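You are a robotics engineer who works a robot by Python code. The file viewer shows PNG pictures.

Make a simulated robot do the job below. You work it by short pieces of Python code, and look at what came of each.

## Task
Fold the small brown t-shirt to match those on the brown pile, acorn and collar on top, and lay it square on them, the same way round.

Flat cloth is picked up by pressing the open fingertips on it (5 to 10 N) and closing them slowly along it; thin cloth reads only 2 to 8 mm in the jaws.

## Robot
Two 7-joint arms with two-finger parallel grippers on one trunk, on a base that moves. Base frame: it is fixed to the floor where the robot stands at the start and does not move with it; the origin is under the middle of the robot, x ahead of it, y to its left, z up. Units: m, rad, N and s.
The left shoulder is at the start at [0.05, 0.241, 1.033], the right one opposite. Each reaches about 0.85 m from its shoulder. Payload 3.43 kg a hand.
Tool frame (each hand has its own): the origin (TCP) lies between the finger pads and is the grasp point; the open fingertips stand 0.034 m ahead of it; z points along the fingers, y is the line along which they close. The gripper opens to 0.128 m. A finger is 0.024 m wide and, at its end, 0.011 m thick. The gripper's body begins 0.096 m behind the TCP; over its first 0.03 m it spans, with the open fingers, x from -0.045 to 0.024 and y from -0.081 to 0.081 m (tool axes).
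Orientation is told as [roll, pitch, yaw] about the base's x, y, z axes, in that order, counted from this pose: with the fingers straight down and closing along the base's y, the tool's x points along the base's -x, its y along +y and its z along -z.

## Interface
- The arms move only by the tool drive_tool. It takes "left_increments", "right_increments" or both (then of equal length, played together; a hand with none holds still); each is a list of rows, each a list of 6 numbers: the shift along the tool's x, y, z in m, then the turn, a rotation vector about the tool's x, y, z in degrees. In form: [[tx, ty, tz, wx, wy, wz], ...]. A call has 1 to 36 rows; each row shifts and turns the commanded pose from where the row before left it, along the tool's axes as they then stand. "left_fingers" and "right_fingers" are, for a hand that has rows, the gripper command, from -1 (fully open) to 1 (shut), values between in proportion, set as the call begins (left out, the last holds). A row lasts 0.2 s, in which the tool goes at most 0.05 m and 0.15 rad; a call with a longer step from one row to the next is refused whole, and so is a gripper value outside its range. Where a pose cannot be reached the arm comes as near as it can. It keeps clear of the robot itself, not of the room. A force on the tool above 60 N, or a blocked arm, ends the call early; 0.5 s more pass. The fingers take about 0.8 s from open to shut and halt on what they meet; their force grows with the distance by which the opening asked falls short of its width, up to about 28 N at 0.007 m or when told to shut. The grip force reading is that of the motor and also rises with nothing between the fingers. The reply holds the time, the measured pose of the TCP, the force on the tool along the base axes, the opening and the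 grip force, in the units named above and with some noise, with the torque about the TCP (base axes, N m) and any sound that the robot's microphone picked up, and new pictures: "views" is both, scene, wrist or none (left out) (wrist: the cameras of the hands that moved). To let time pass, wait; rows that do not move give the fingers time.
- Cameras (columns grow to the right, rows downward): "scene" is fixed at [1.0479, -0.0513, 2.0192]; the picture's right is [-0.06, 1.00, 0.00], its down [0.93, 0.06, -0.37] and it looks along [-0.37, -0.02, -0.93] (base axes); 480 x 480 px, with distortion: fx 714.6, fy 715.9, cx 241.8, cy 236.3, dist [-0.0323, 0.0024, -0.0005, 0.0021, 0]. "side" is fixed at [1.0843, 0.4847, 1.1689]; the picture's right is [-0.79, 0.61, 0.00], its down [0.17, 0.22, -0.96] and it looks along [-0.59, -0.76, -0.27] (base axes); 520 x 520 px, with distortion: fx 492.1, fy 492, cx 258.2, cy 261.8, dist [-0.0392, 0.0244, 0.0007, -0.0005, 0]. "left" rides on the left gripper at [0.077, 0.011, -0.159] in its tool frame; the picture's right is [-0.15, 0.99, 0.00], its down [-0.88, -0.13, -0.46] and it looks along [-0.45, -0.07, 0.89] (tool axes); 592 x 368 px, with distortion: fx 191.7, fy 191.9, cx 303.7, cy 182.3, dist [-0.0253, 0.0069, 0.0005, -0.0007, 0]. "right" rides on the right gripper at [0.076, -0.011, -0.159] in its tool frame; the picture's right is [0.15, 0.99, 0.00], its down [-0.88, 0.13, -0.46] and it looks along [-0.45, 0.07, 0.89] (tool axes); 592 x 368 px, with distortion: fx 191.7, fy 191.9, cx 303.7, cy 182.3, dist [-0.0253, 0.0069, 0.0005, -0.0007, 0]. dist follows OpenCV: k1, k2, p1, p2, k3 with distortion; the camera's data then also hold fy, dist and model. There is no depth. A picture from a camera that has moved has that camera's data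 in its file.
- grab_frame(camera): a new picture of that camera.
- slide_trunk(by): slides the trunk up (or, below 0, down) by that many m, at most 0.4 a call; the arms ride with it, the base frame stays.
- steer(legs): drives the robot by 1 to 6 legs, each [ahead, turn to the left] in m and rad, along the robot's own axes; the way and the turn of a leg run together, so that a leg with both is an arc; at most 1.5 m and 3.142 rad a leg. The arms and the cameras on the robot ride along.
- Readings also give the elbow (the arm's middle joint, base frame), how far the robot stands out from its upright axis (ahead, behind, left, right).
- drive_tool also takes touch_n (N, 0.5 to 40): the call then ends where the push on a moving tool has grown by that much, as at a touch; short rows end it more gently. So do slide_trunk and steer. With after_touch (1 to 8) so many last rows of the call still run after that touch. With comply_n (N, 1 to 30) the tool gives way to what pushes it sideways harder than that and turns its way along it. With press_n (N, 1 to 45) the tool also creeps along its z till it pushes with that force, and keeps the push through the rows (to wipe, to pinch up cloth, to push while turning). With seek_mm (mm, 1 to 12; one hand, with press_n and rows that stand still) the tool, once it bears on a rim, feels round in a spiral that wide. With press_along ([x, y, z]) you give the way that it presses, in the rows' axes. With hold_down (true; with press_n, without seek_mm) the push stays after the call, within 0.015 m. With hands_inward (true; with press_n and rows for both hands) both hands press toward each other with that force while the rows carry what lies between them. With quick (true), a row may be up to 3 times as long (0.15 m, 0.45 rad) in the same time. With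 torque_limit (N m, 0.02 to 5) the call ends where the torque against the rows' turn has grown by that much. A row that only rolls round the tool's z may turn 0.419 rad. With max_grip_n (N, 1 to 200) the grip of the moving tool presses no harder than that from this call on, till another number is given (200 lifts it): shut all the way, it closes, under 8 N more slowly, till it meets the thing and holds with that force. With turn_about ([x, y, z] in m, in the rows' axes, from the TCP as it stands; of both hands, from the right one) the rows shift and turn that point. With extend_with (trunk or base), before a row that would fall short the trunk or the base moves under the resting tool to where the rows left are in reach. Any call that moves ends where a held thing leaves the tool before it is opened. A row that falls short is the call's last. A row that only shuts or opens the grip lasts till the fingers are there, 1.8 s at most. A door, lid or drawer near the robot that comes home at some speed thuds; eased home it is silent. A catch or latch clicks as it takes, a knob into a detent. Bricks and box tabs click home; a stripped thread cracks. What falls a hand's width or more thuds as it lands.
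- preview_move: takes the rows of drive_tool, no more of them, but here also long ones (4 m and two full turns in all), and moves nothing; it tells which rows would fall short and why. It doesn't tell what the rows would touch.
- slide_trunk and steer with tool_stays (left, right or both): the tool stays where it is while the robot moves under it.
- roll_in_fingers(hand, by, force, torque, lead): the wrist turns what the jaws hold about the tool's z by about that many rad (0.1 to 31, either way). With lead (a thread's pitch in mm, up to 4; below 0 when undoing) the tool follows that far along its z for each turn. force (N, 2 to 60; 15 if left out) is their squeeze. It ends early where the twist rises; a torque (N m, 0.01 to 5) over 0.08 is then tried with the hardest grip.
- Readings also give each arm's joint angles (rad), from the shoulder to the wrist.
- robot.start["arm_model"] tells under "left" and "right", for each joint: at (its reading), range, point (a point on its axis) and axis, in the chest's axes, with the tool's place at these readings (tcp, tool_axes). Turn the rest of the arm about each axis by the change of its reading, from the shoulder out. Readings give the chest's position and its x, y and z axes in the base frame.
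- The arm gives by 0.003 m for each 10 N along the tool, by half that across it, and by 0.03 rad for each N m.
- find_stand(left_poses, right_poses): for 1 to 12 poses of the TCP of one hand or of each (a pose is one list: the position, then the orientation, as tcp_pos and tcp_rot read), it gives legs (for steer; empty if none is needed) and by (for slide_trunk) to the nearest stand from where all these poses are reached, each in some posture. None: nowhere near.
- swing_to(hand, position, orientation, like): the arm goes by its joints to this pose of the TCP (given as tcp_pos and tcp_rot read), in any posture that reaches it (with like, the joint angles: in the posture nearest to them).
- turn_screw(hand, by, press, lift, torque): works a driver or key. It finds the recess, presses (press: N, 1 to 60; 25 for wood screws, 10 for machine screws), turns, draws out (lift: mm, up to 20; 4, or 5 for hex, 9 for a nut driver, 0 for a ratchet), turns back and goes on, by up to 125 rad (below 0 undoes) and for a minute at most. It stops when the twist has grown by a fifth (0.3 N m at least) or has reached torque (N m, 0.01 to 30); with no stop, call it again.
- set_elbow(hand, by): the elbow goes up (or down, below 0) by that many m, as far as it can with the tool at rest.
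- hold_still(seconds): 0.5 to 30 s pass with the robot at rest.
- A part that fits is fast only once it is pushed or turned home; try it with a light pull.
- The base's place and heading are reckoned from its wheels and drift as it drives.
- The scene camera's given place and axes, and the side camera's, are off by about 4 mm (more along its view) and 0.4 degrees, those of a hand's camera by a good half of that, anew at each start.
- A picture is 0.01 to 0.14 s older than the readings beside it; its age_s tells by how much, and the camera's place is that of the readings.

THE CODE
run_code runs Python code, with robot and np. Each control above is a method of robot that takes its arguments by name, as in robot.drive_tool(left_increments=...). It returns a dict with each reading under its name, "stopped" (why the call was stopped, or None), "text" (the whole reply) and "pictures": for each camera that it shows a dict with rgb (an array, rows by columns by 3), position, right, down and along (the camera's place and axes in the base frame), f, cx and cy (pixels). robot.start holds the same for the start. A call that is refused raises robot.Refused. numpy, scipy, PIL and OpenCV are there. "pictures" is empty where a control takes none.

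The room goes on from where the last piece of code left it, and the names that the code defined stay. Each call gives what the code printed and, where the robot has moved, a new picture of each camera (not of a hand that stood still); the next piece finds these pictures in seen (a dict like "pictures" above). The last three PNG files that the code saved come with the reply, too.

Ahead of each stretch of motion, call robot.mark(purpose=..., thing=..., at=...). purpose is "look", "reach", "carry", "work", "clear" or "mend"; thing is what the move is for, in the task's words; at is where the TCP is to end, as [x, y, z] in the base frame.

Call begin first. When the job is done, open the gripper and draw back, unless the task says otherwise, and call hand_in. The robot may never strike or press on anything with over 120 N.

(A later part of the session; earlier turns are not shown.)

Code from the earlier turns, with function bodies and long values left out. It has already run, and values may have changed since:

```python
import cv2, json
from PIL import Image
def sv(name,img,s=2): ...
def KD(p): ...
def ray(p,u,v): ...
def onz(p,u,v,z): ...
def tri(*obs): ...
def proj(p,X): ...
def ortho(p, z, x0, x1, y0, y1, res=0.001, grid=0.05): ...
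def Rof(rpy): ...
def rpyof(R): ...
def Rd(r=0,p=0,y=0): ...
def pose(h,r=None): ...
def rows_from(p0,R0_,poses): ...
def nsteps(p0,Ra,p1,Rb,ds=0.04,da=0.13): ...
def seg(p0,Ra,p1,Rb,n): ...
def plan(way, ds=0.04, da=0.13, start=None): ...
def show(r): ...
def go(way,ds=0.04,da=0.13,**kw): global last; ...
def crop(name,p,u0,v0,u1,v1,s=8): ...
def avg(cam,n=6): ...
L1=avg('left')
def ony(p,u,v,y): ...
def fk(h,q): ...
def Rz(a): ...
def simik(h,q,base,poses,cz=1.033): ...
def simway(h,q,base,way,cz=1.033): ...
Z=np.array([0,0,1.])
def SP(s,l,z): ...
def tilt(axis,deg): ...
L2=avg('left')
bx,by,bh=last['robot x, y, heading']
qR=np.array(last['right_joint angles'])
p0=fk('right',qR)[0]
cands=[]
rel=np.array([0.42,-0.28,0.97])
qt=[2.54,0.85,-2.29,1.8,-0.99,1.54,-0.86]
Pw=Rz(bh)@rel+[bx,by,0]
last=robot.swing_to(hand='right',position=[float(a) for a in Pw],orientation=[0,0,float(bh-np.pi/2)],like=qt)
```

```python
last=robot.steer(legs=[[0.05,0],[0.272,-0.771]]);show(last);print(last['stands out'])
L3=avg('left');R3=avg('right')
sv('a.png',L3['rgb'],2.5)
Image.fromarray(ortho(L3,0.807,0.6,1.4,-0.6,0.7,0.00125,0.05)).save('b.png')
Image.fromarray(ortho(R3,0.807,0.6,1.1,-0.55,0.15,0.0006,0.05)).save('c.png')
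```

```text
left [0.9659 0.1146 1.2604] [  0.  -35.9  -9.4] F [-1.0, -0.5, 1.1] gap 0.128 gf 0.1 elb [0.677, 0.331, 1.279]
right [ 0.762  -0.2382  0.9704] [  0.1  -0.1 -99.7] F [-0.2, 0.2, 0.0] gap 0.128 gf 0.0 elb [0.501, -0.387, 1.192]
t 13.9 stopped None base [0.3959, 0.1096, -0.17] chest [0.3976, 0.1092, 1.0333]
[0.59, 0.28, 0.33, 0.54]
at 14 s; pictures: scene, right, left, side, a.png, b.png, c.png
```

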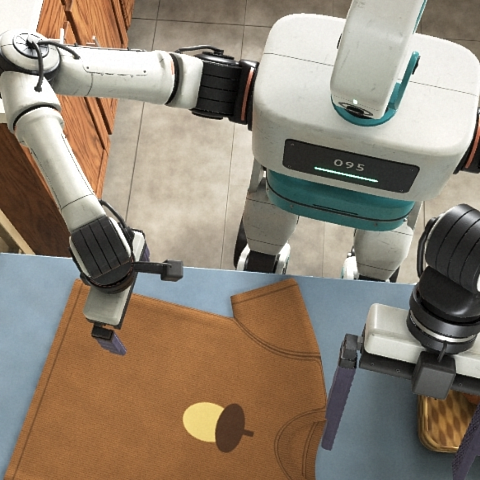

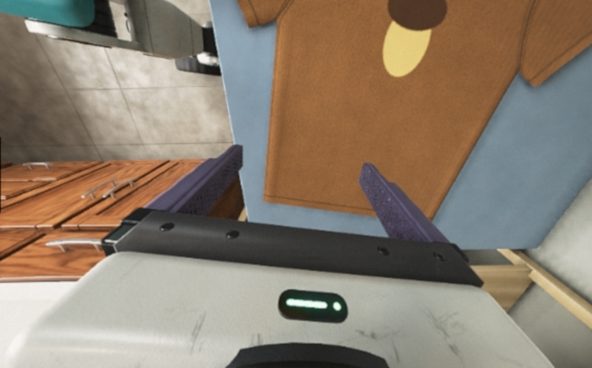

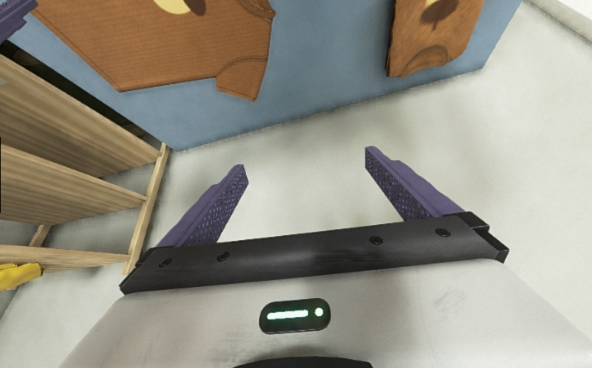

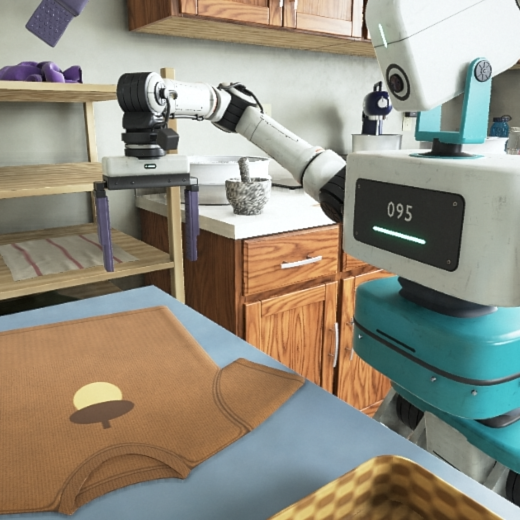

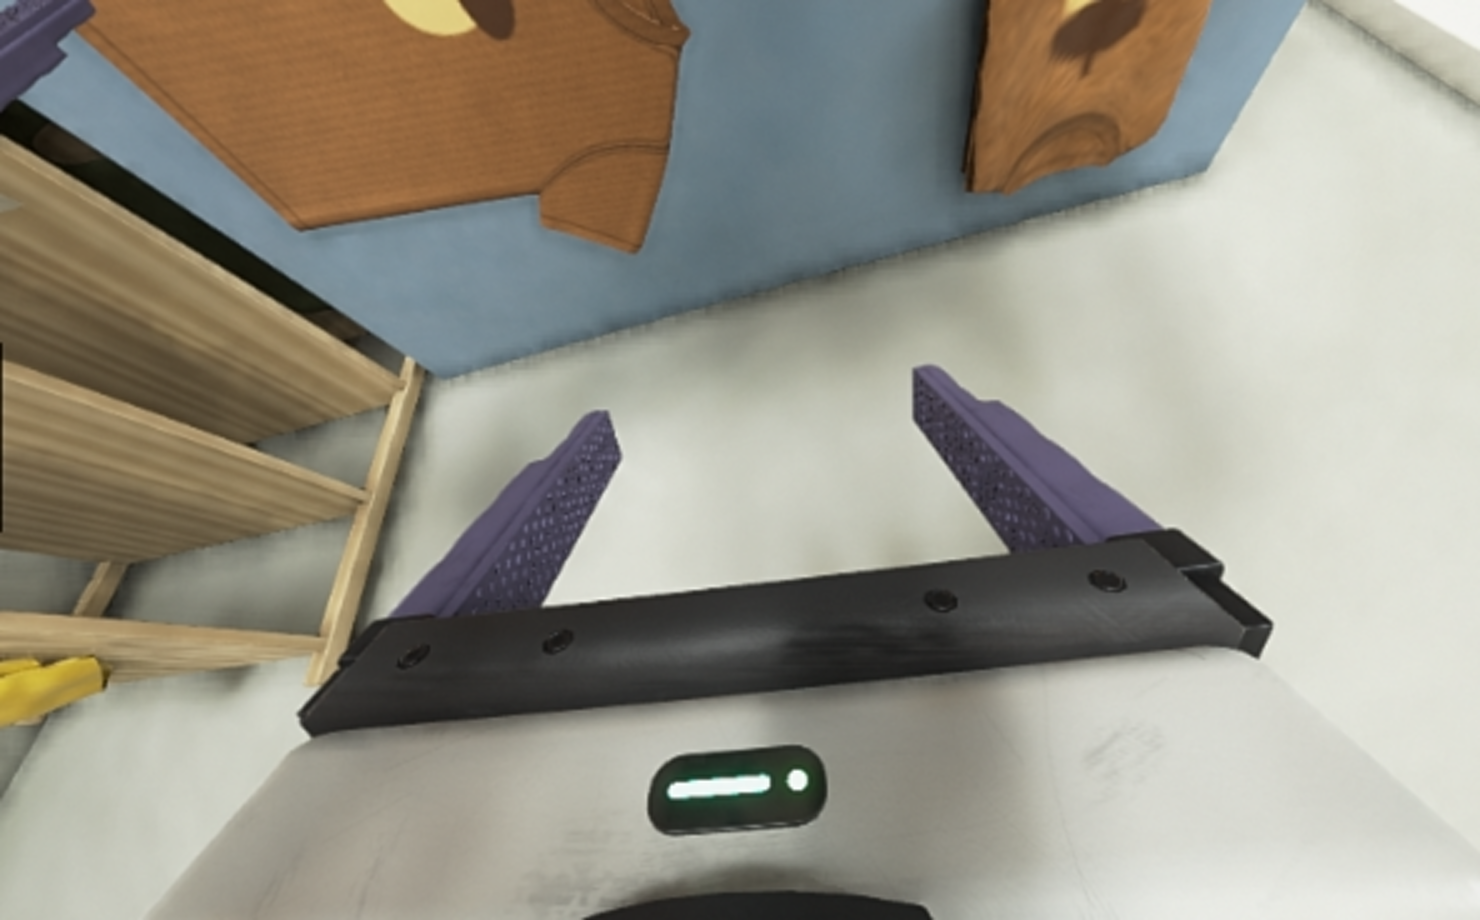

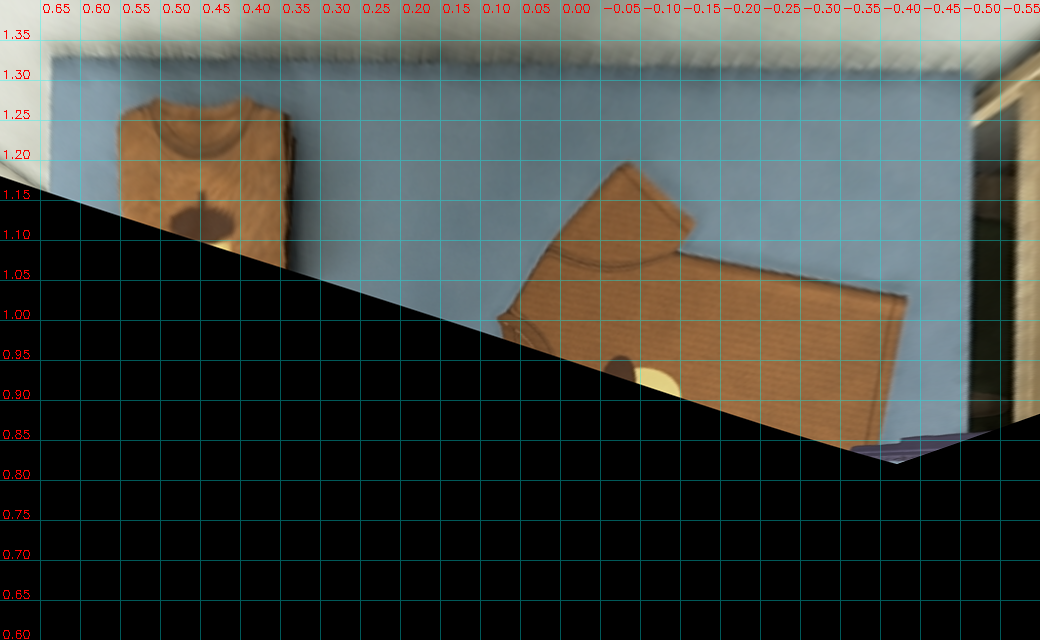

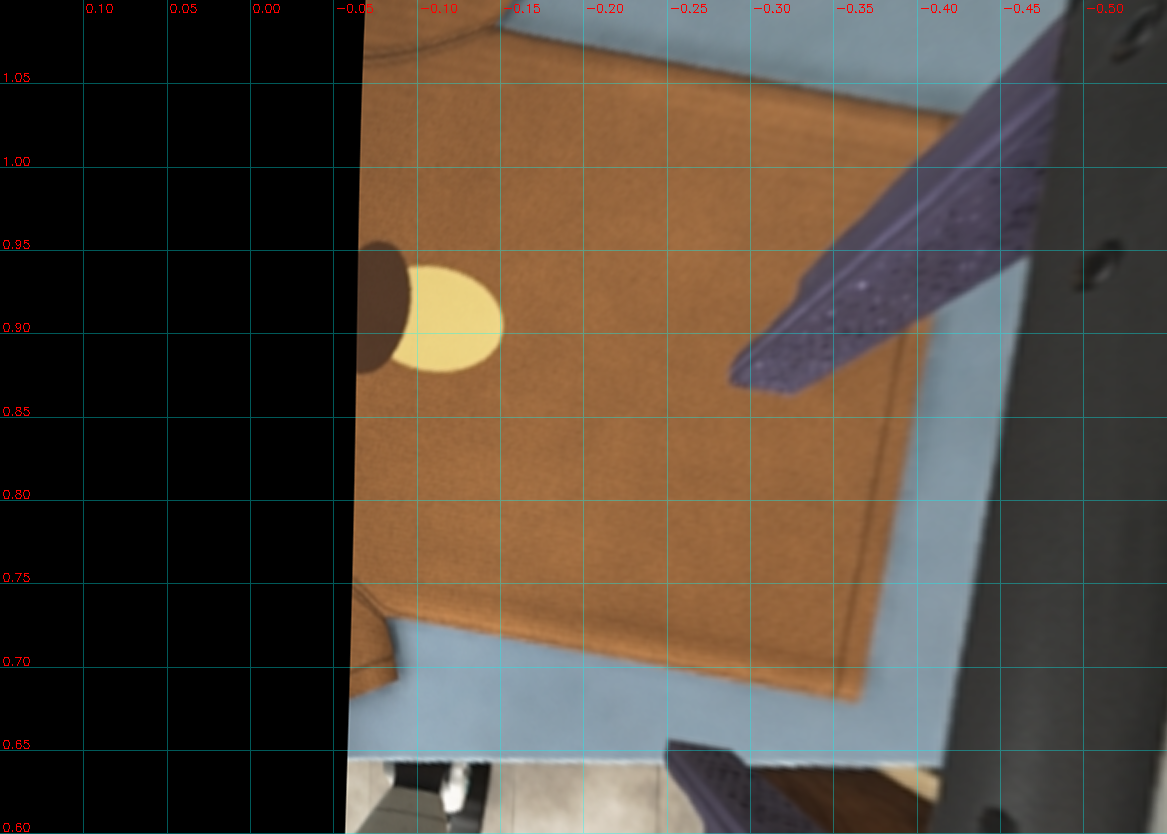

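```python
def camat(h,P,Q):
    ref=L3 if h=='left' else R3;p0,R0_=REFPOSE[h]
    c=dict(ref);T=Q@R0_.T
    c['position']=P+T@(np.array(ref['position'])-p0)
    for k in('right','down','along'):c[k]=T@np.array(ref[k])
    return c
REFPOSE={h:pose(h) for h in('left','right')}
pile=np.array([[1.02,0.34,0.835],[1.02,0.54,0.835],[1.27,0.54,0.835],[1.27,0.34,0.835]])
for P,a in [([0.93,0.13,1.13],(0,-32,45)),([0.93,0.13,1.13],(0,-32,55)),([0.94,0.16,1.12],(0,-34,55)),([0.94,0.16,1.12],(0,-40,50))]:
    c=camat('left',np.array(P),Rd(*a));uv,d=proj(c,pile);print(P,a,np.round(uv).tolist(),np.round(d,2))
```

```text
[0.93, 0.13, 1.13] (0, -32, 45) [[337.0, 122.0], [379.0, 149.0], [326.0, 184.0], [285.0, 169.0]] [0.51 0.62 0.78 0.67]
[0.93, 0.13, 1.13] (0, -32, 55) [[323.0, 127.0], [358.0, 158.0], [304.0, 187.0], [265.0, 168.0]] [0.52 0.65 0.79 0.65]
[0.94, 0.16, 1.12] (0, -34, 55) [[318.0, 117.0], [357.0, 151.0], [300.0, 181.0], [258.0, 161.0]] [0.48 0.62 0.76 0.62]
[0.94, 0.16, 1.12] (0, -40, 50) [[324.0, 100.0], [366.0, 131.0], [309.0, 164.0], [266.0, 148.0]] [0.46 0.59 0.75 0.62]
at 14 s; pictures: none, as the robot has not moved
```

```python
def fcmd(g): return float(1-2*g/0.128)
way={'left':[([0.94,0.16,1.12],Rd(0,-36,57))],'right':[([0.764,-0.362,0.905],Rd(0,0,-100.3))]}
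print(robot.preview_move(**plan(way))['text'])
robot.mark(purpose='reach',thing='small brown t-shirt',at=[0.764,-0.364,0.84])
r=go(way,right_fingers=fcmd(0.05))
L4=avg('left');R4=avg('right')
crop('a.png',L4,230,85,390,205,8)
Image.fromarray(ortho(L4,0.835,0.95,1.35,0.25,0.65,0.0004,0.05)).save('b.png')
Image.fromarray(ortho(R4,0.807,0.6,1.1,-0.55,-0.1,0.0005,0.05)).save('c.png')
```

```text
every row is in reach
left [0.9404 0.1606 1.1199] [ -0.1 -36.   57.4] F [-1.1, 0.9, 0.2] gap 0.128 gf 0.1 elb [0.697, 0.287, 1.257]
right [ 0.7638 -0.3626  0.9046] [   0.1    0.2 -100. ] F [0.2, -0.9, -0.6] gap 0.0502 gf 0.1 elb [0.471, -0.429, 1.119]
t 16.1 stopped None base [0.3962, 0.1095, -0.17] chest [0.3978, 0.1093, 1.0331]
at 16 s; pictures: scene, right, left, side, a.png, b.png, c.png
```

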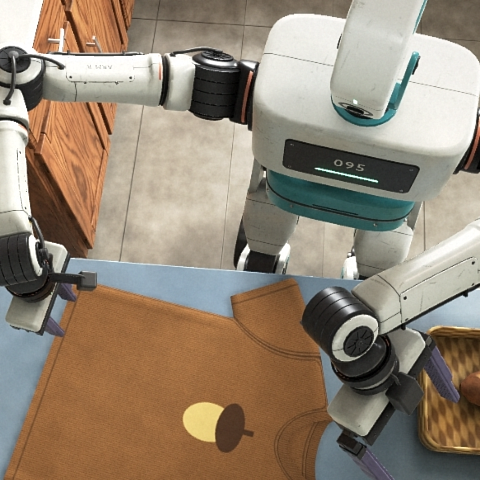

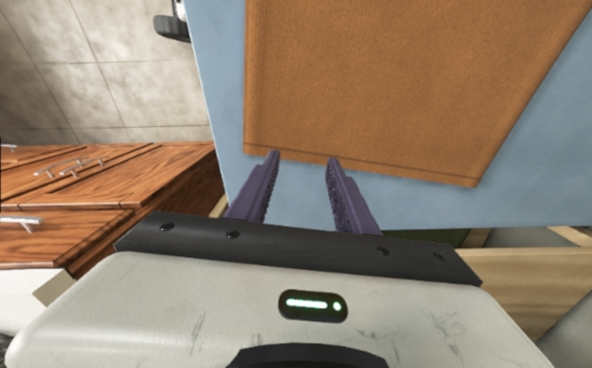

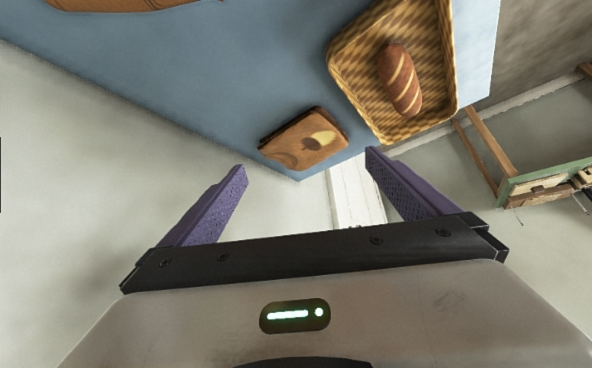

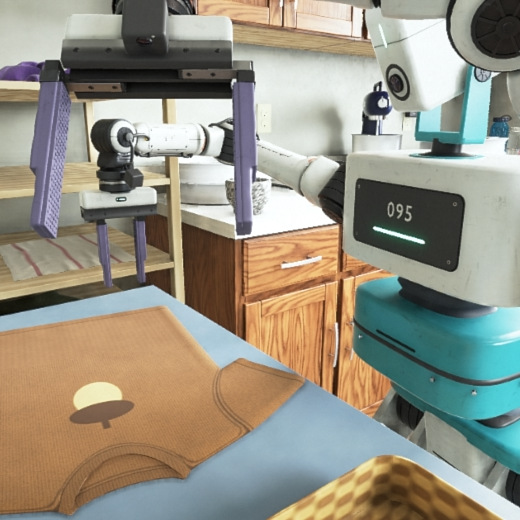

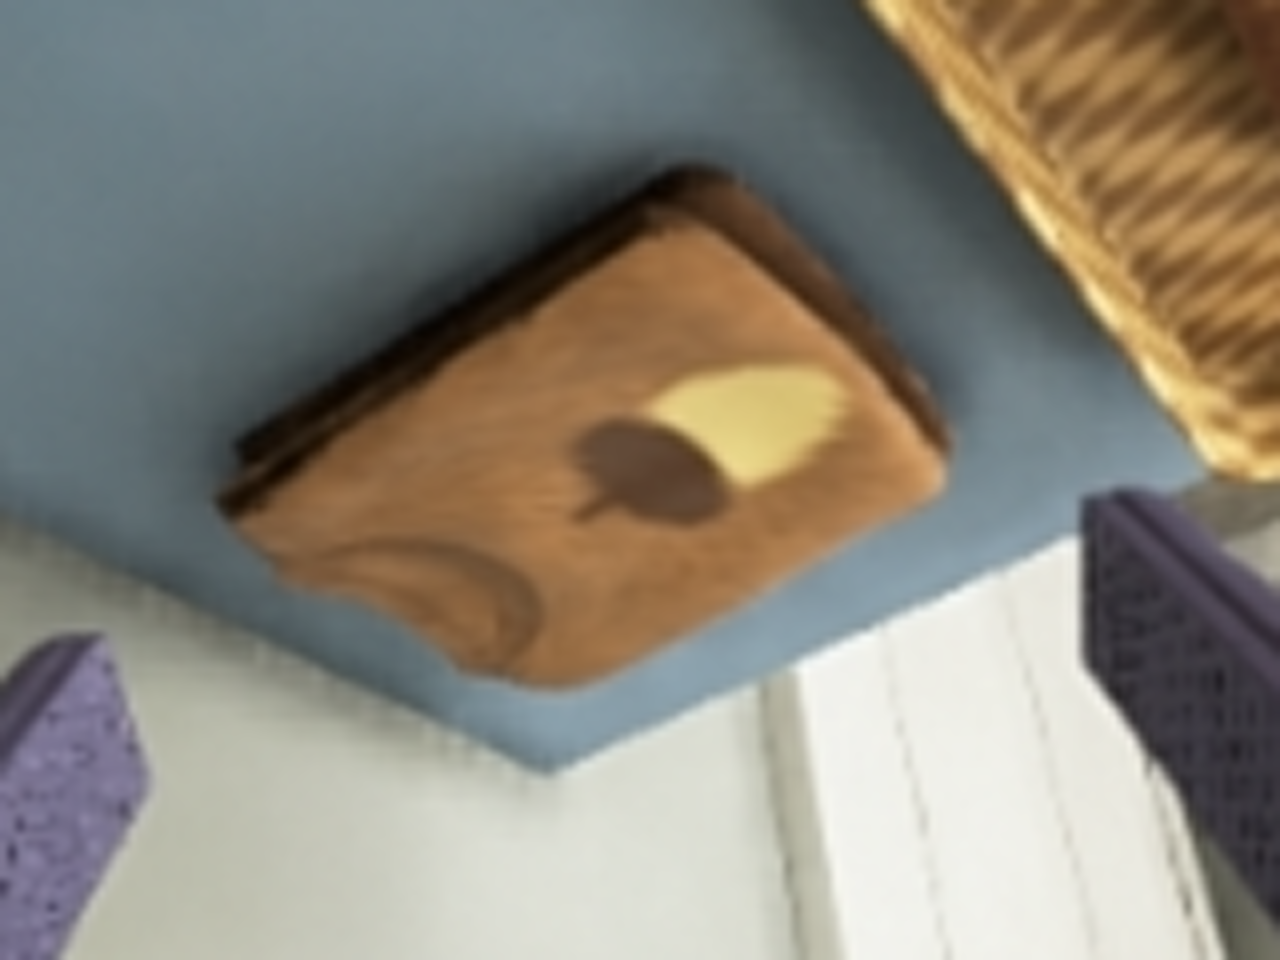

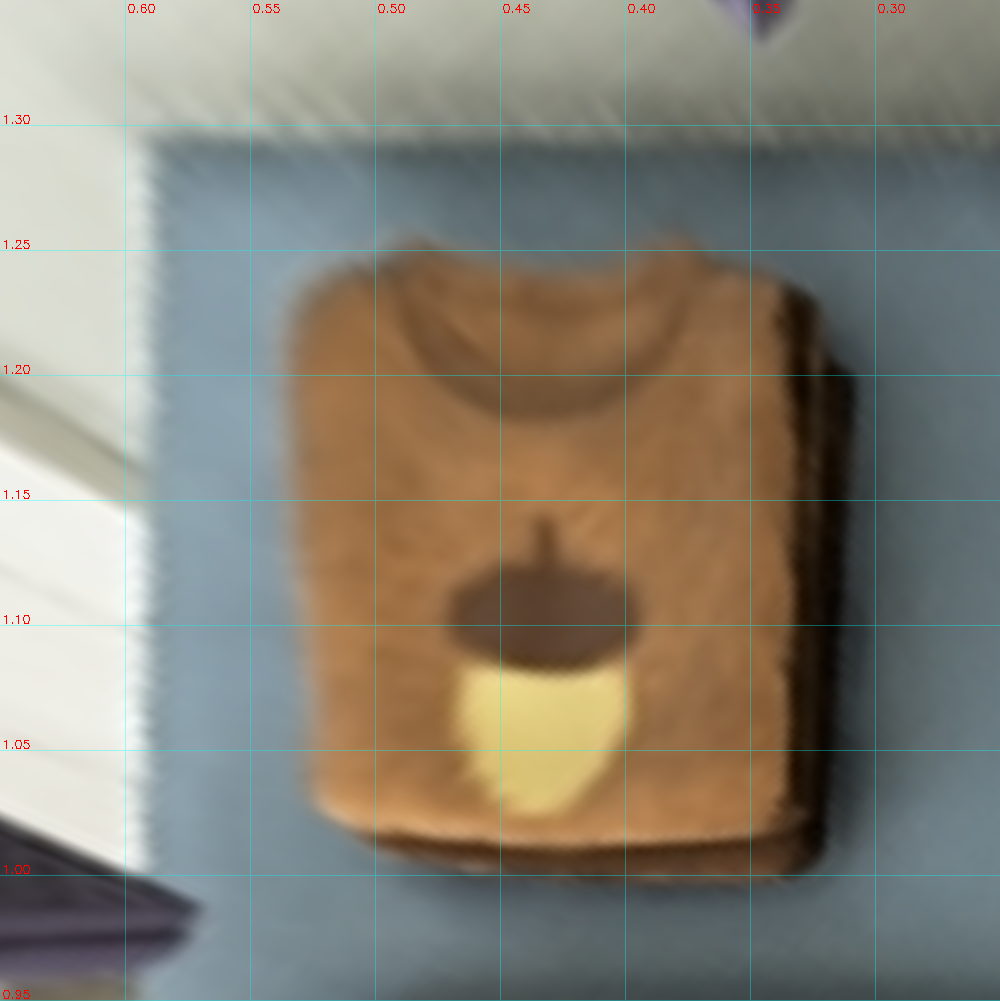

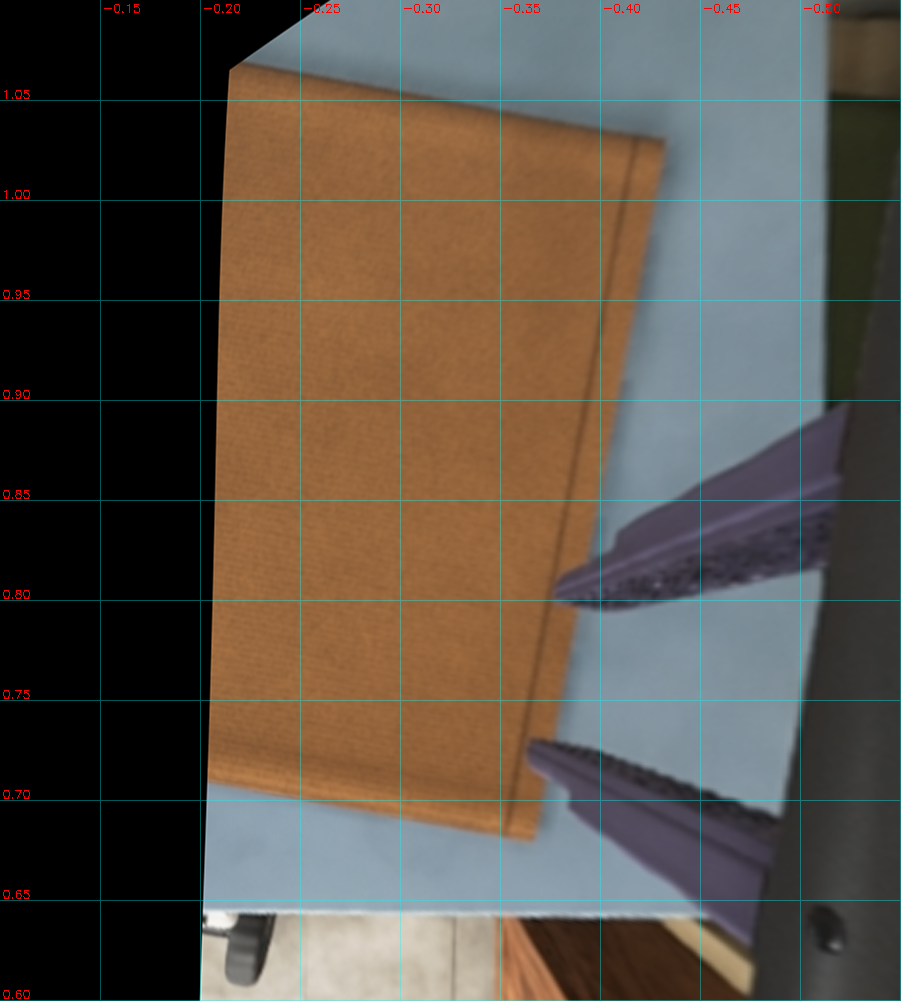

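```python
def capc(p,z,box):
    im=ortho(p,z,*box,0.0005,0).astype(float);R_,G,B=im[...,0],im[...,1],im[...,2]
    m=((B/(R_+1)>0.5)&(R_>G*1.15)&(R_<125)&(R_>40)).astype(np.uint8)
    m=cv2.morphologyEx(m,cv2.MORPH_OPEN,np.ones((25,25),np.uint8))
    n,lab,st,ce=cv2.connectedComponentsWithStats(m);i=1+np.argmax(st[1:,4])
    return box[1]-ce[i][1]*0.0005,box[3]-ce[i][0]*0.0005,st[i,2]*0.0005,st[i,3]*0.0005
ims=[]
for z in(0.82,0.835,0.85):
    ims.append(np.vstack([ortho(p,z,0.98,1.32,0.28,0.6,0.0008,0.05) for p in(L3,L4)]))
Image.fromarray(np.hstack(ims)).save('a.png')
Image.fromarray(np.hstack([ortho(p,0.835,0.95,1.32,0.27,0.6,0.0006,0.05) for p in(L1,L2)])).save('b.png')
# table height from the hem corners seen twice by the right camera
for nm,a,b in[('near',(0.679,-0.365),(0.680,-0.367))]:
    print(nm,tri((R3,*proj(R3,[*a,0.807])[0][0]),(R4,*proj(R4,[*b,0.807])[0][0])))
```

```text
near (array([ 0.67746202, -0.3692188 ,  0.80019905]), [0.0003, 0.0003])
at 16 s; pictures: a.png, b.png
```

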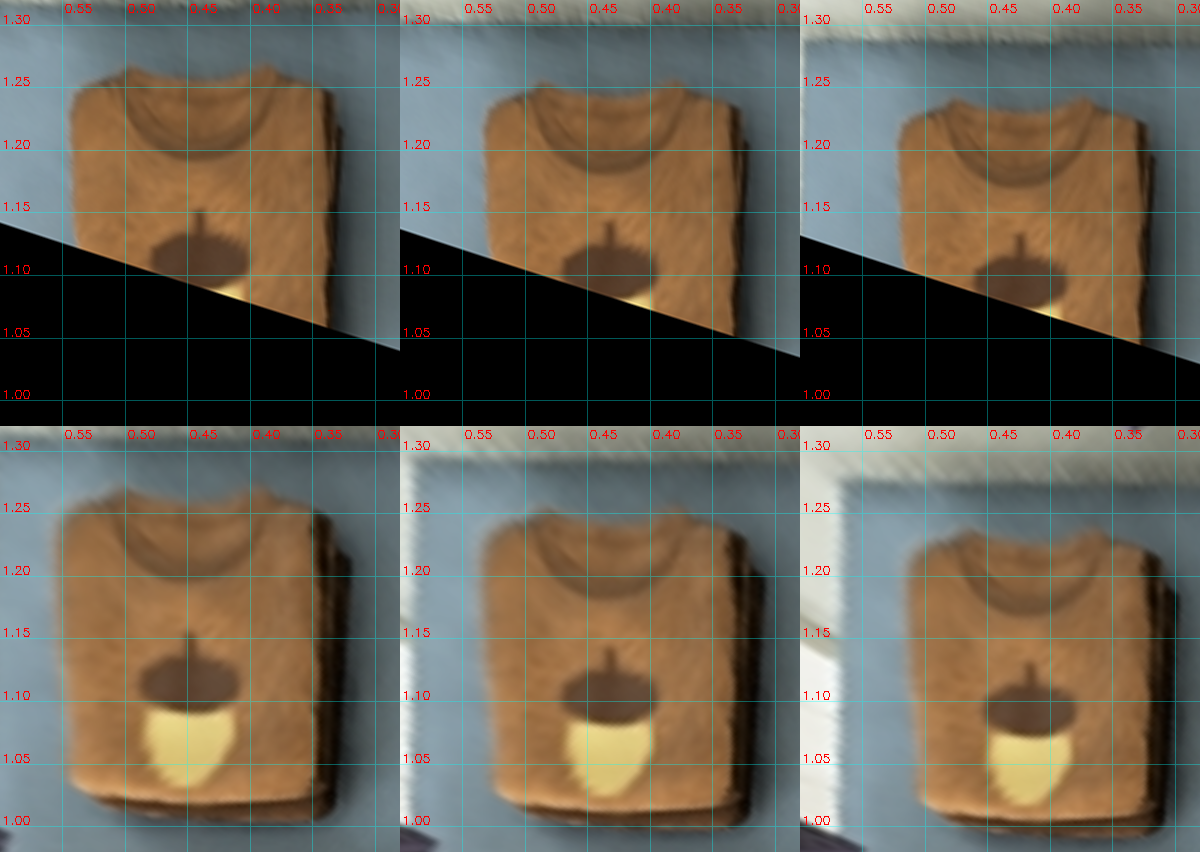

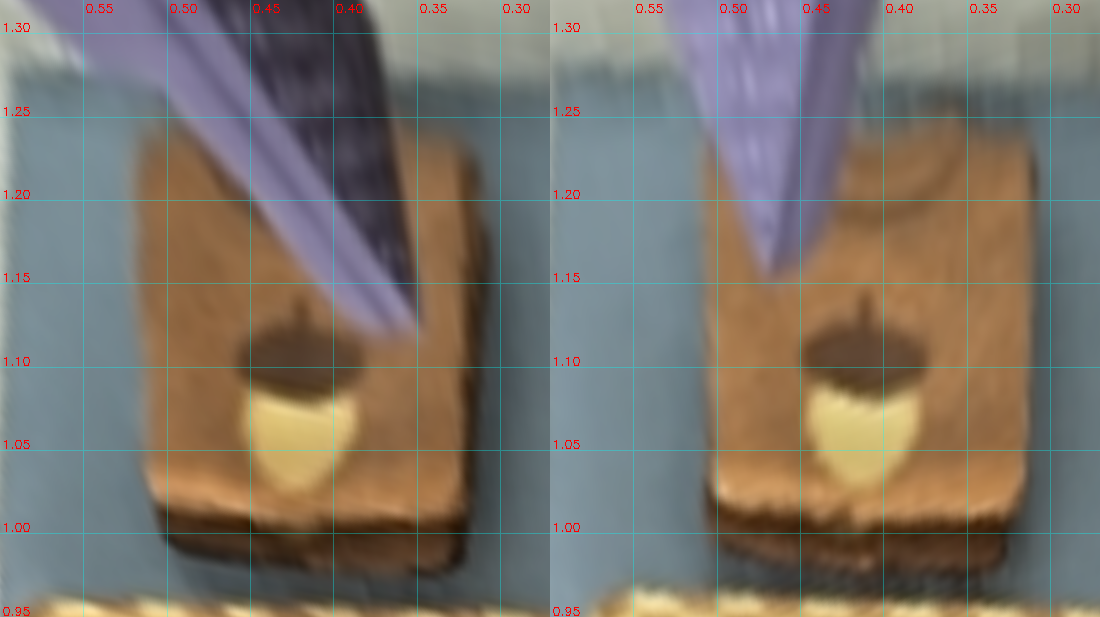

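```python
ang=np.radians(-10.5);V=np.array([np.cos(ang),np.sin(ang),0]);U=np.array([-np.sin(ang),np.cos(ang),0])
HC=np.array([0.855,-0.400,0])
RL=Rd(0,0,79.5);RR_=Rd(0,0,-100.5)
robot.mark(purpose='reach',thing='small brown t-shirt',at=SP(-0.10,0.456,0.84).tolist())
r=go({'left':[(SP(-0.10,0.456,0.895),RL)]},left_fingers=fcmd(0.05))
L5=avg('left')
def sl(p):return round(float((p-HC)@V),4),round(float((p-HC)@U),4)
def orthoS(p,z,s0,s1,l0,l1,res=0.0005,grid=0.02,off=None):
    # picture in shirt axes: up=+s, left=+l
    c=dict(p);M=np.stack([V,U,Z]);c['position']=M@(np.array(p['position'])-HC)
    for k in('right','down','along'):c[k]=M@np.array(p[k])
    return ortho(c,z,s0,s1,l0,l1,res,grid)
Image.fromarray(orthoS(L5,0.806,-0.3,0.15,0.25,0.55,0.0005,0.05)).save('a.png')
```

```text
left [0.8385 0.0669 0.8953] [ 0.2 -0.2 79.3] F [1.0, 0.3, 0.9] gap 0.0502 gf 0.1 elb [0.751, 0.346, 1.197]
right [ 0.7638 -0.3626  0.9046] [ 1.000e-01  2.000e-01 -1.005e+02] F [0.6, 0.5, -1.5] gap 0.0502 gf 0.0 elb [0.471, -0.429, 1.119]
t 18.0 stopped None base [0.3962, 0.1095, -0.17] chest [0.3978, 0.1092, 1.0334]
at 18 s; pictures: scene, left, side, a.png
```

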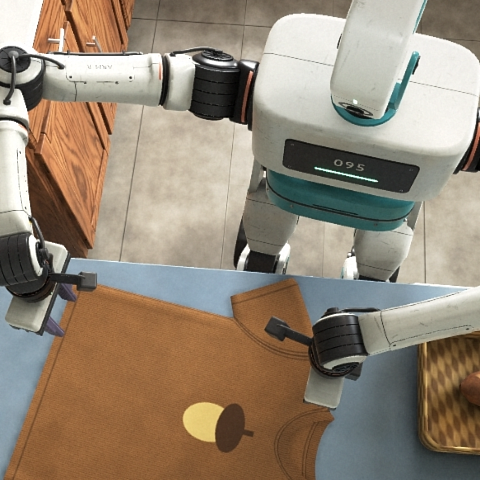

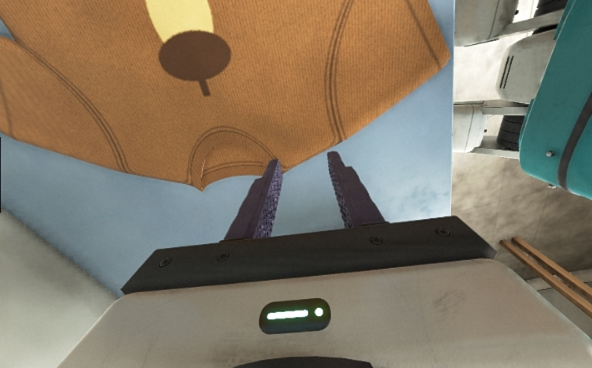

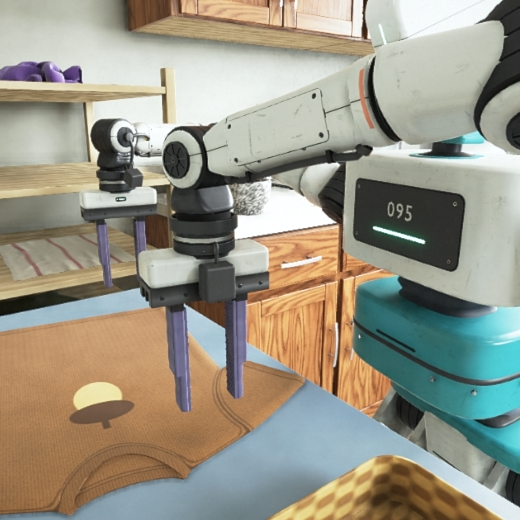

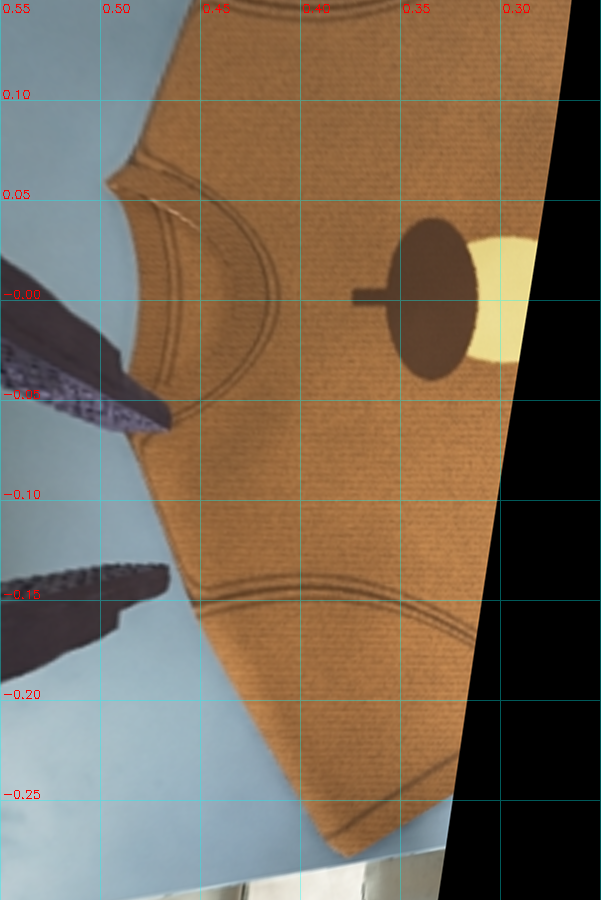

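```python
r=go({'left':[(SP(-0.099,0.453,0.847),RL)],'right':[(SP(-0.099,0.017,0.847),RR_)]},ds=0.02)
Z6=[0.]*6
last=robot.drive_tool(left_increments=[Z6]*6,right_increments=[Z6]*6,press_n=7);show(last);print(last['text'])
```

```text
left [0.8408 0.0635 0.8465] [ 0.1  0.2 79.2] F [1.5, 0.1, 0.9] gap 0.0502 gf 0.0 elb [0.761, 0.337, 1.179]
right [ 0.7605 -0.365   0.8474] [ 1.000e-01  1.000e-01 -1.005e+02] F [0.8, 0.4, -0.7] gap 0.0502 gf 0.1 elb [0.468, -0.435, 1.095]
t 19.0 stopped None base [0.3962, 0.1095, -0.17] chest [0.3978, 0.1094, 1.0329]
left [0.8405 0.0639 0.838 ] [ 0.   0.2 79.3] F [0.7, 0.7, 1.2] gap 0.0502 gf 0.2 elb [0.763, 0.336, 1.176]
right [ 0.7613 -0.3651  0.8365] [  -0.2   -0.2 -100.5] F [-1.3, -0.4, 8.3] gap 0.0502 gf 0.1 elb [0.471, -0.435, 1.093]
t 20.4 stopped None base [0.3962, 0.1095, -0.17] chest [0.3973, 0.1097, 1.033]
t: 20.4
left_tcp_pos: [0.8405, 0.0639, 0.838]
left_tcp_rot: [0.0, 0.004, 1.384]
left_force: [0.7, 0.7, 1.2]
left_mean force: [1.23, 0.52, 1.06]
left_moment: [-0.1, 0.15, 0.04]
left_finger_gap: 0.0502
left_gripper_force: 0.2
left_joint angles: [2.086, 0.197, -2.089, 1.62, -1.044, 1.187, -0.407]
left_elbow: [0.763, 0.336, 1.176]
right_tcp_pos: [0.7613, -0.3651, 0.8365]
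right_tcp_rot: [-0.004, -0.003, -1.754]
right_force: [-1.3, -0.4, 8.3]
right_mean force: [-0.21, -0.06, 2.53]
right_moment: [-0.04, 0.03, 0.14]
right_finger_gap: 0.0502
right_gripper_force: 0.1
right_joint angles: [2.149, 1.203, -2.169, 1.738, -1.384, 1.492, -1.087]
right_elbow: [0.471, -0.435, 1.093]
left joints allow a turn about the tool's z of: [2.618, -3.84]
right joints allow a turn about the tool's z of: [4.014, -1.92]
trunk travel left (down, up): [-0.205, 0.197]
robot x, y, heading: [0.3962, 0.1095, -0.17]
stands out: [0.51, 0.28, 0.35, 0.59]
chest position: [0.3973, 0.1097, 1.033]
chest axes: [[0.986, -0.1666, 0.0007], [0.1666, 0.986, -0.0005], [-0.0006, 0.0006, 1.0]]
at 20 s; pictures: scene, right, left, side
```

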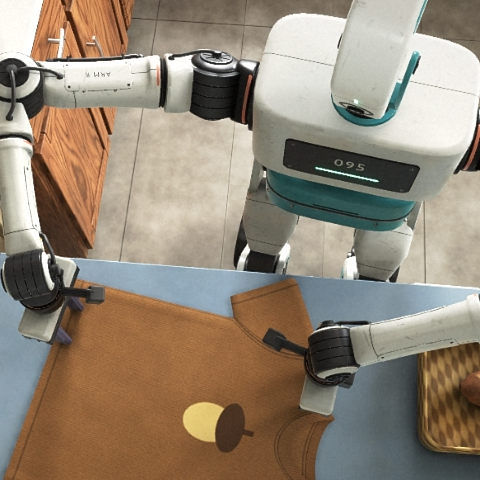

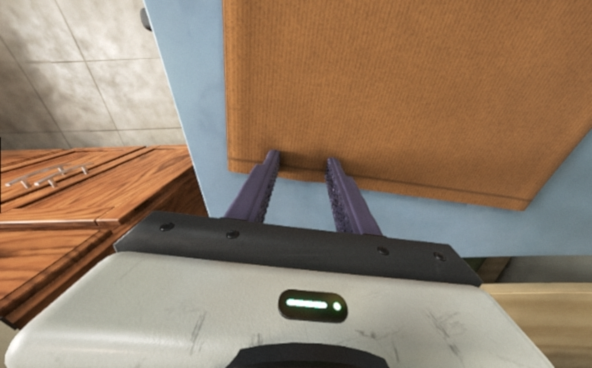

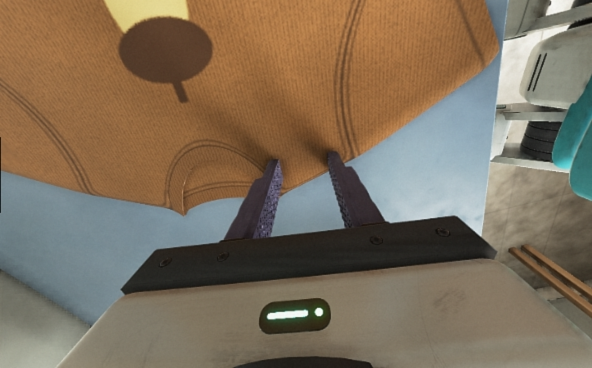

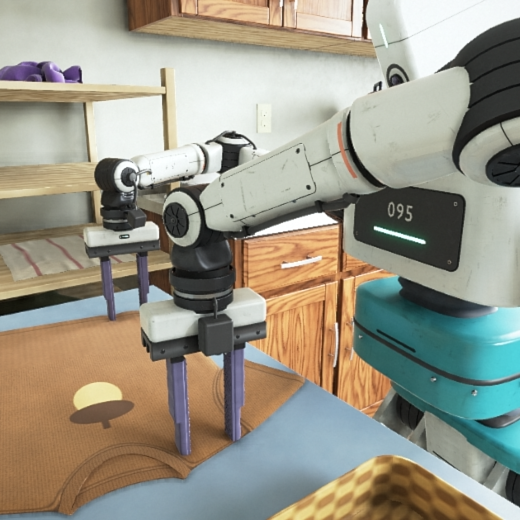

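```python
last=robot.drive_tool(left_increments=[Z6]*5,right_increments=[Z6]*5,press_n=7);show(last);print(last['left_mean force'],last['right_mean force'])
if last['left_force'][2]>4.5 and last['right_force'][2]>4.5:
    robot.mark(purpose='work',thing='small brown t-shirt',at=last['left_tcp_pos'])
    last=robot.drive_tool(left_increments=[Z6]*8,right_increments=[Z6]*8,press_n=7,left_fingers=1,right_fingers=1,max_grip_n=20);show(last)
    a=avg('left',3);b=avg('right',3);c=avg('side',3)
    crop('a.png',a,200,90,420,250,5);crop('b.png',b,200,90,420,250,5);crop('c.png',c,60,280,330,520,4)
```

```text
left [0.8402 0.0635 0.8364] [-0.2  0.3 79.3] F [0.8, 1.3, 6.2] gap 0.0502 gf 0.0 elb [0.764, 0.336, 1.175]
right [ 0.7611 -0.3651  0.8365] [-1.000e-01 -1.000e-01 -1.005e+02] F [-0.3, -0.2, 7.7] gap 0.0502 gf 0.1 elb [0.471, -0.435, 1.093]
t 21.6 stopped None base [0.3962, 0.1095, -0.17] chest [0.3971, 0.1097, 1.033]
[0.57, 1.25, 4.69] [-0.26, -0.42, 7.13]
left [0.8404 0.0628 0.8364] [-0.3  0.1 79.4] F [1.0, 1.3, 7.5] gap 0.0043 gf 17.9 elb [0.763, 0.334, 1.175]
right [ 0.7611 -0.3641  0.8367] [   0.    -0.3 -100.1] F [-1.1, 2.0, 6.8] gap 0.0043 gf 17.2 elb [0.471, -0.4351, 1.092]
t 25.6 stopped None base [0.3962, 0.1095, -0.17] chest [0.397, 0.1098, 1.033]
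at 26 s; pictures: scene, right, left, side, a.png, b.png, c.png
```

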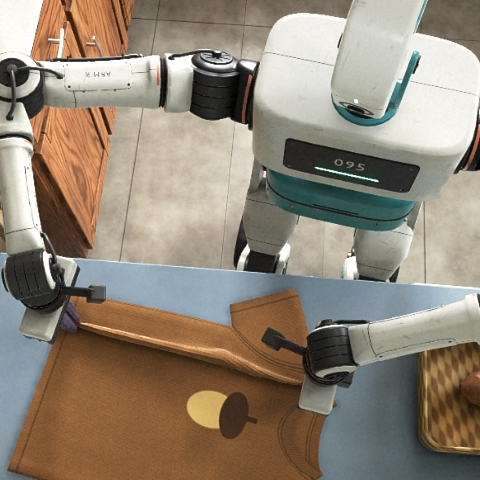

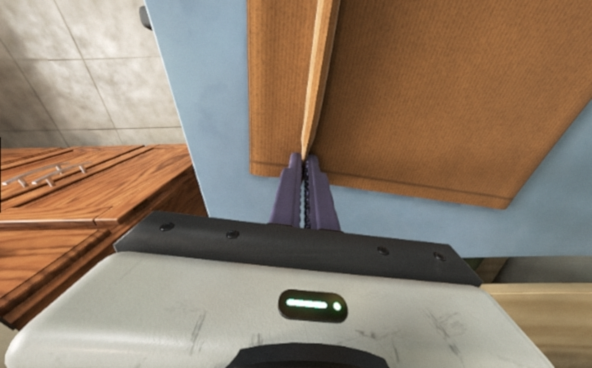

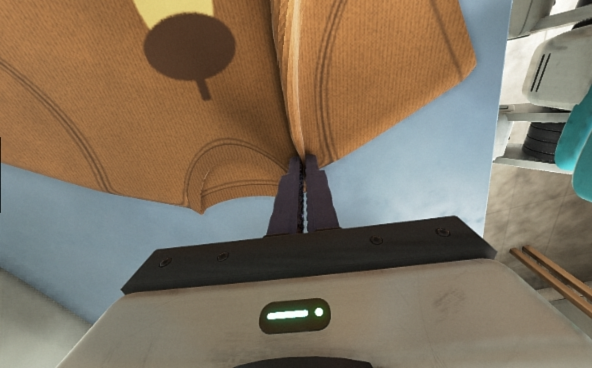

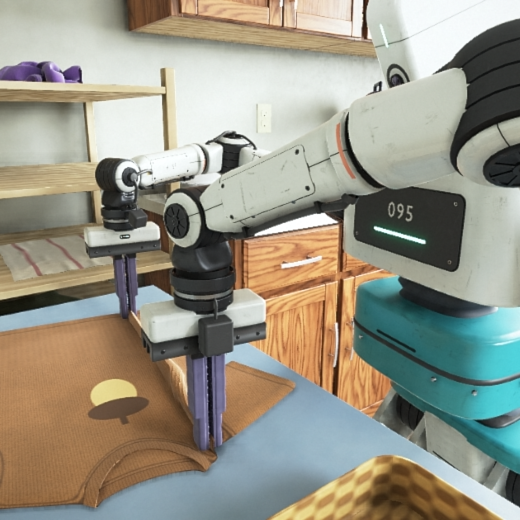

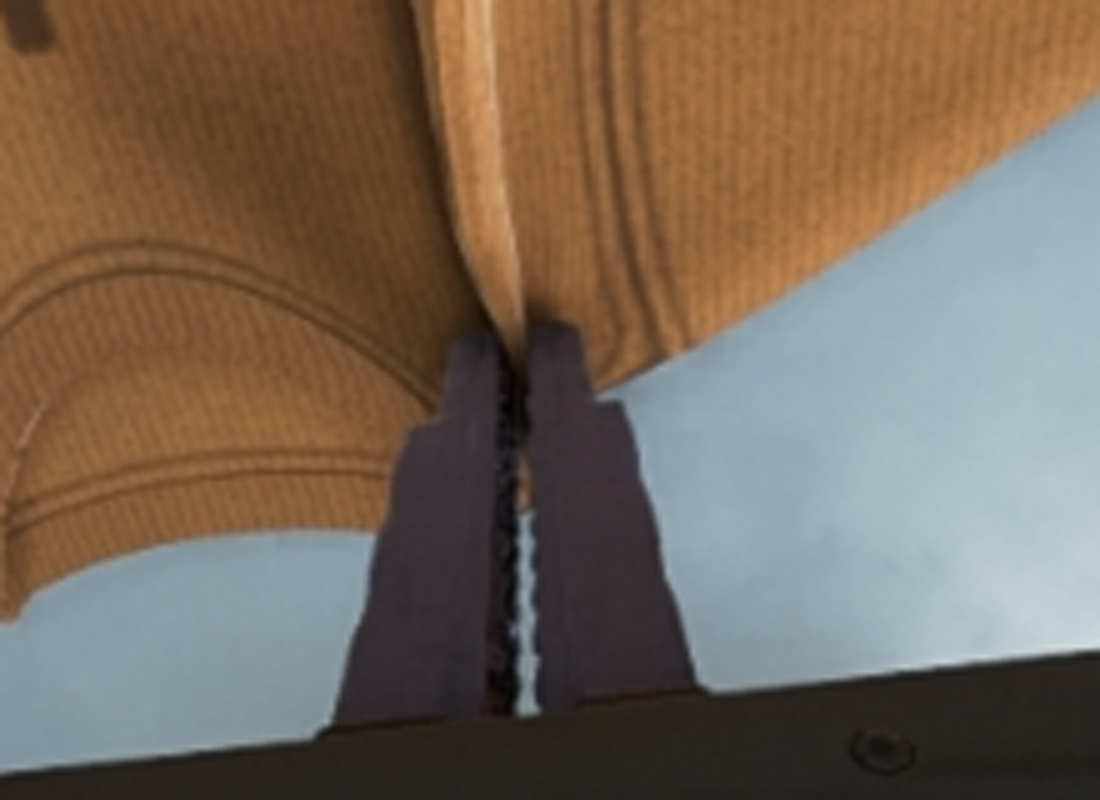

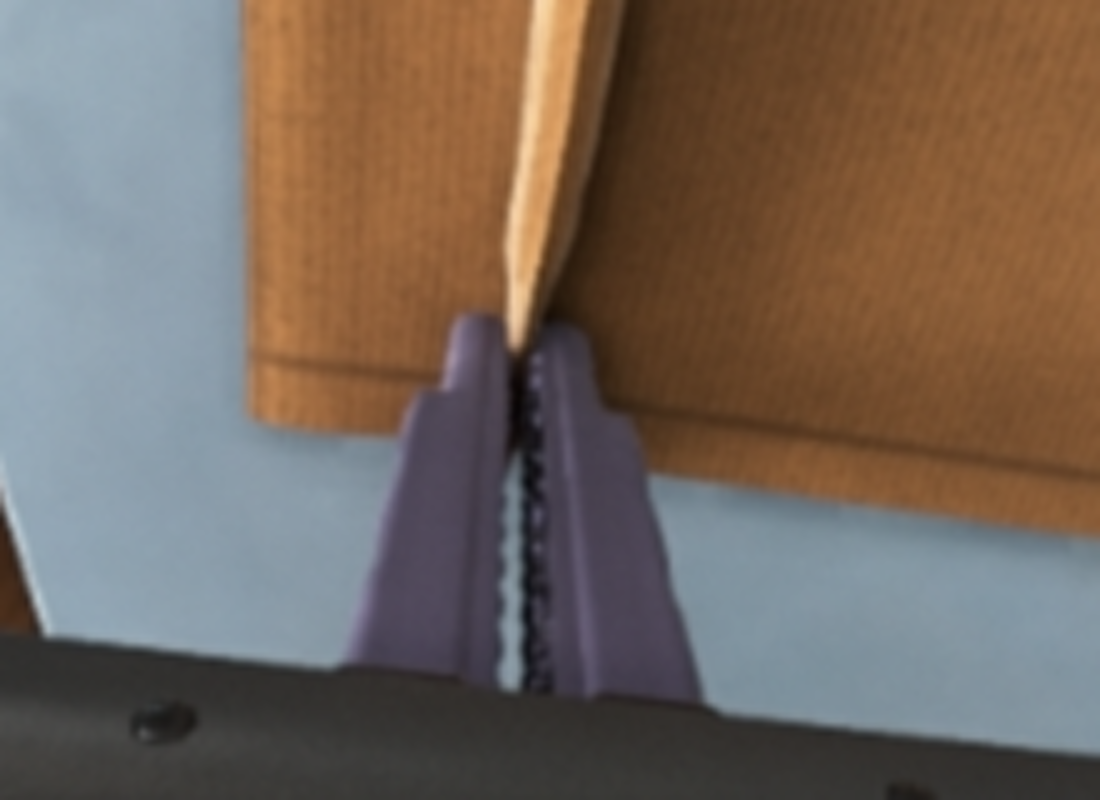

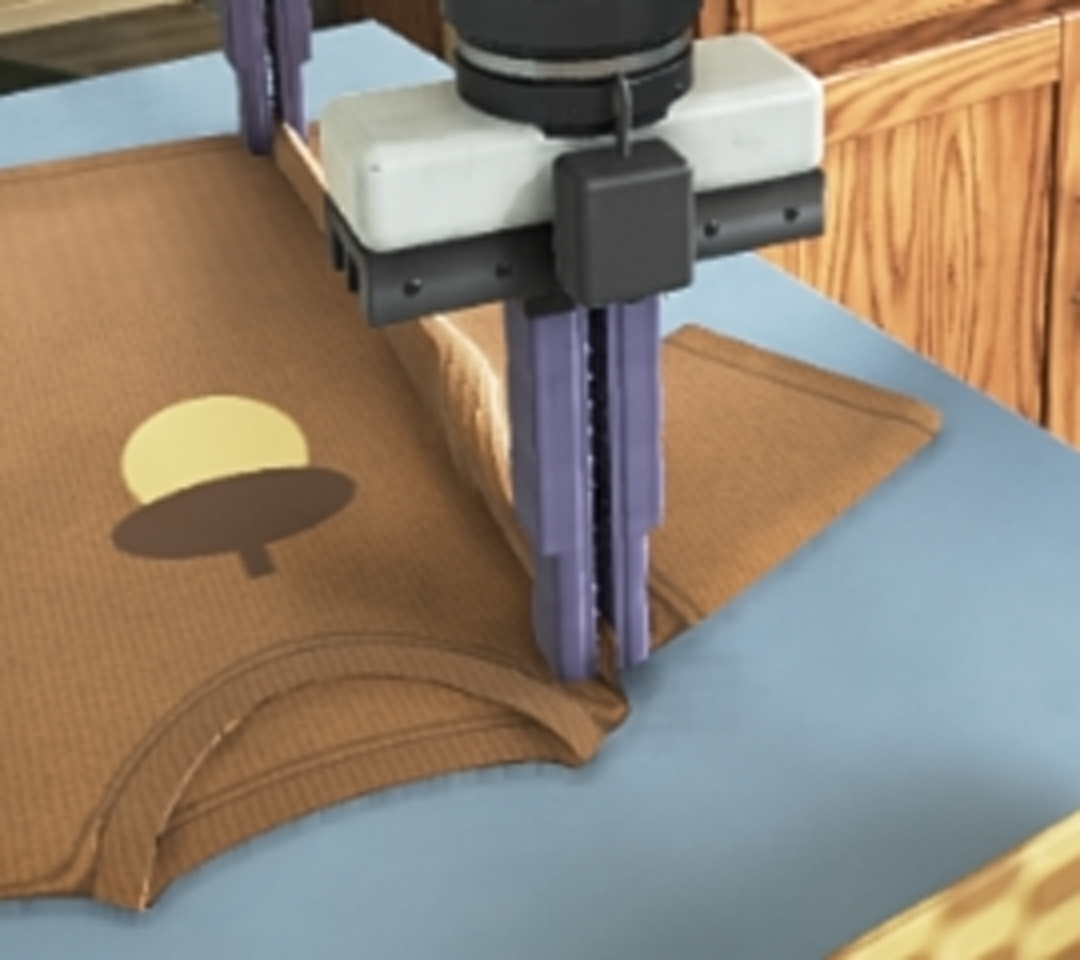

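```python
ZT=0.8015
LL0,LR0=0.453,0.017
def tipway(pts,spread=0.002):
    # pts: (s, dl, h, tilt)
    w={'left':[],'right':[]}
    for s,dl,h,t in pts:
        for hand,l,Rh in(('left',LL0+spread,RL),('right',LR0-spread,RR_)):
            Q=tilt(U,-t)@Rh;w[hand].append((SP(s,l+dl,ZT+h)-0.034*Q[:,2],Q))
    return w
way=tipway([(-0.102,0.003,0.03,0),(-0.135,0.04,0.15,7)])
robot.mark(purpose='work',thing='small brown t-shirt',at=tipway([(-0.20,0.11,0.37,20)])['left'][0][0].tolist())
r=go(way,ds=0.025)
a=avg('left',3);b=avg('right',3);c=avg('side',3);d=avg('scene',3)
sv('a.png',d['rgb'],2);sv('b.png',b['rgb'],2);sv('c.png',c['rgb'],2)
```

```text
left [0.8095 0.1127 0.9822] [-6.5 -0.2 79.5] F [1.2, -1.0, 0.4] gap 0.0043 gf 17.3 elb [0.705, 0.406, 1.245]
right [ 0.7283 -0.3212  0.9813] [   6.5    0.2 -100.6] F [0.1, 1.0, -1.2] gap 0.0043 gf 17.6 elb [0.441, -0.433, 1.12]
t 27.7 stopped None base [0.3962, 0.1095, -0.17] chest [0.3981, 0.1092, 1.0339]
at 29 s; pictures: scene, right, left, side, a.png, b.png, c.png
```

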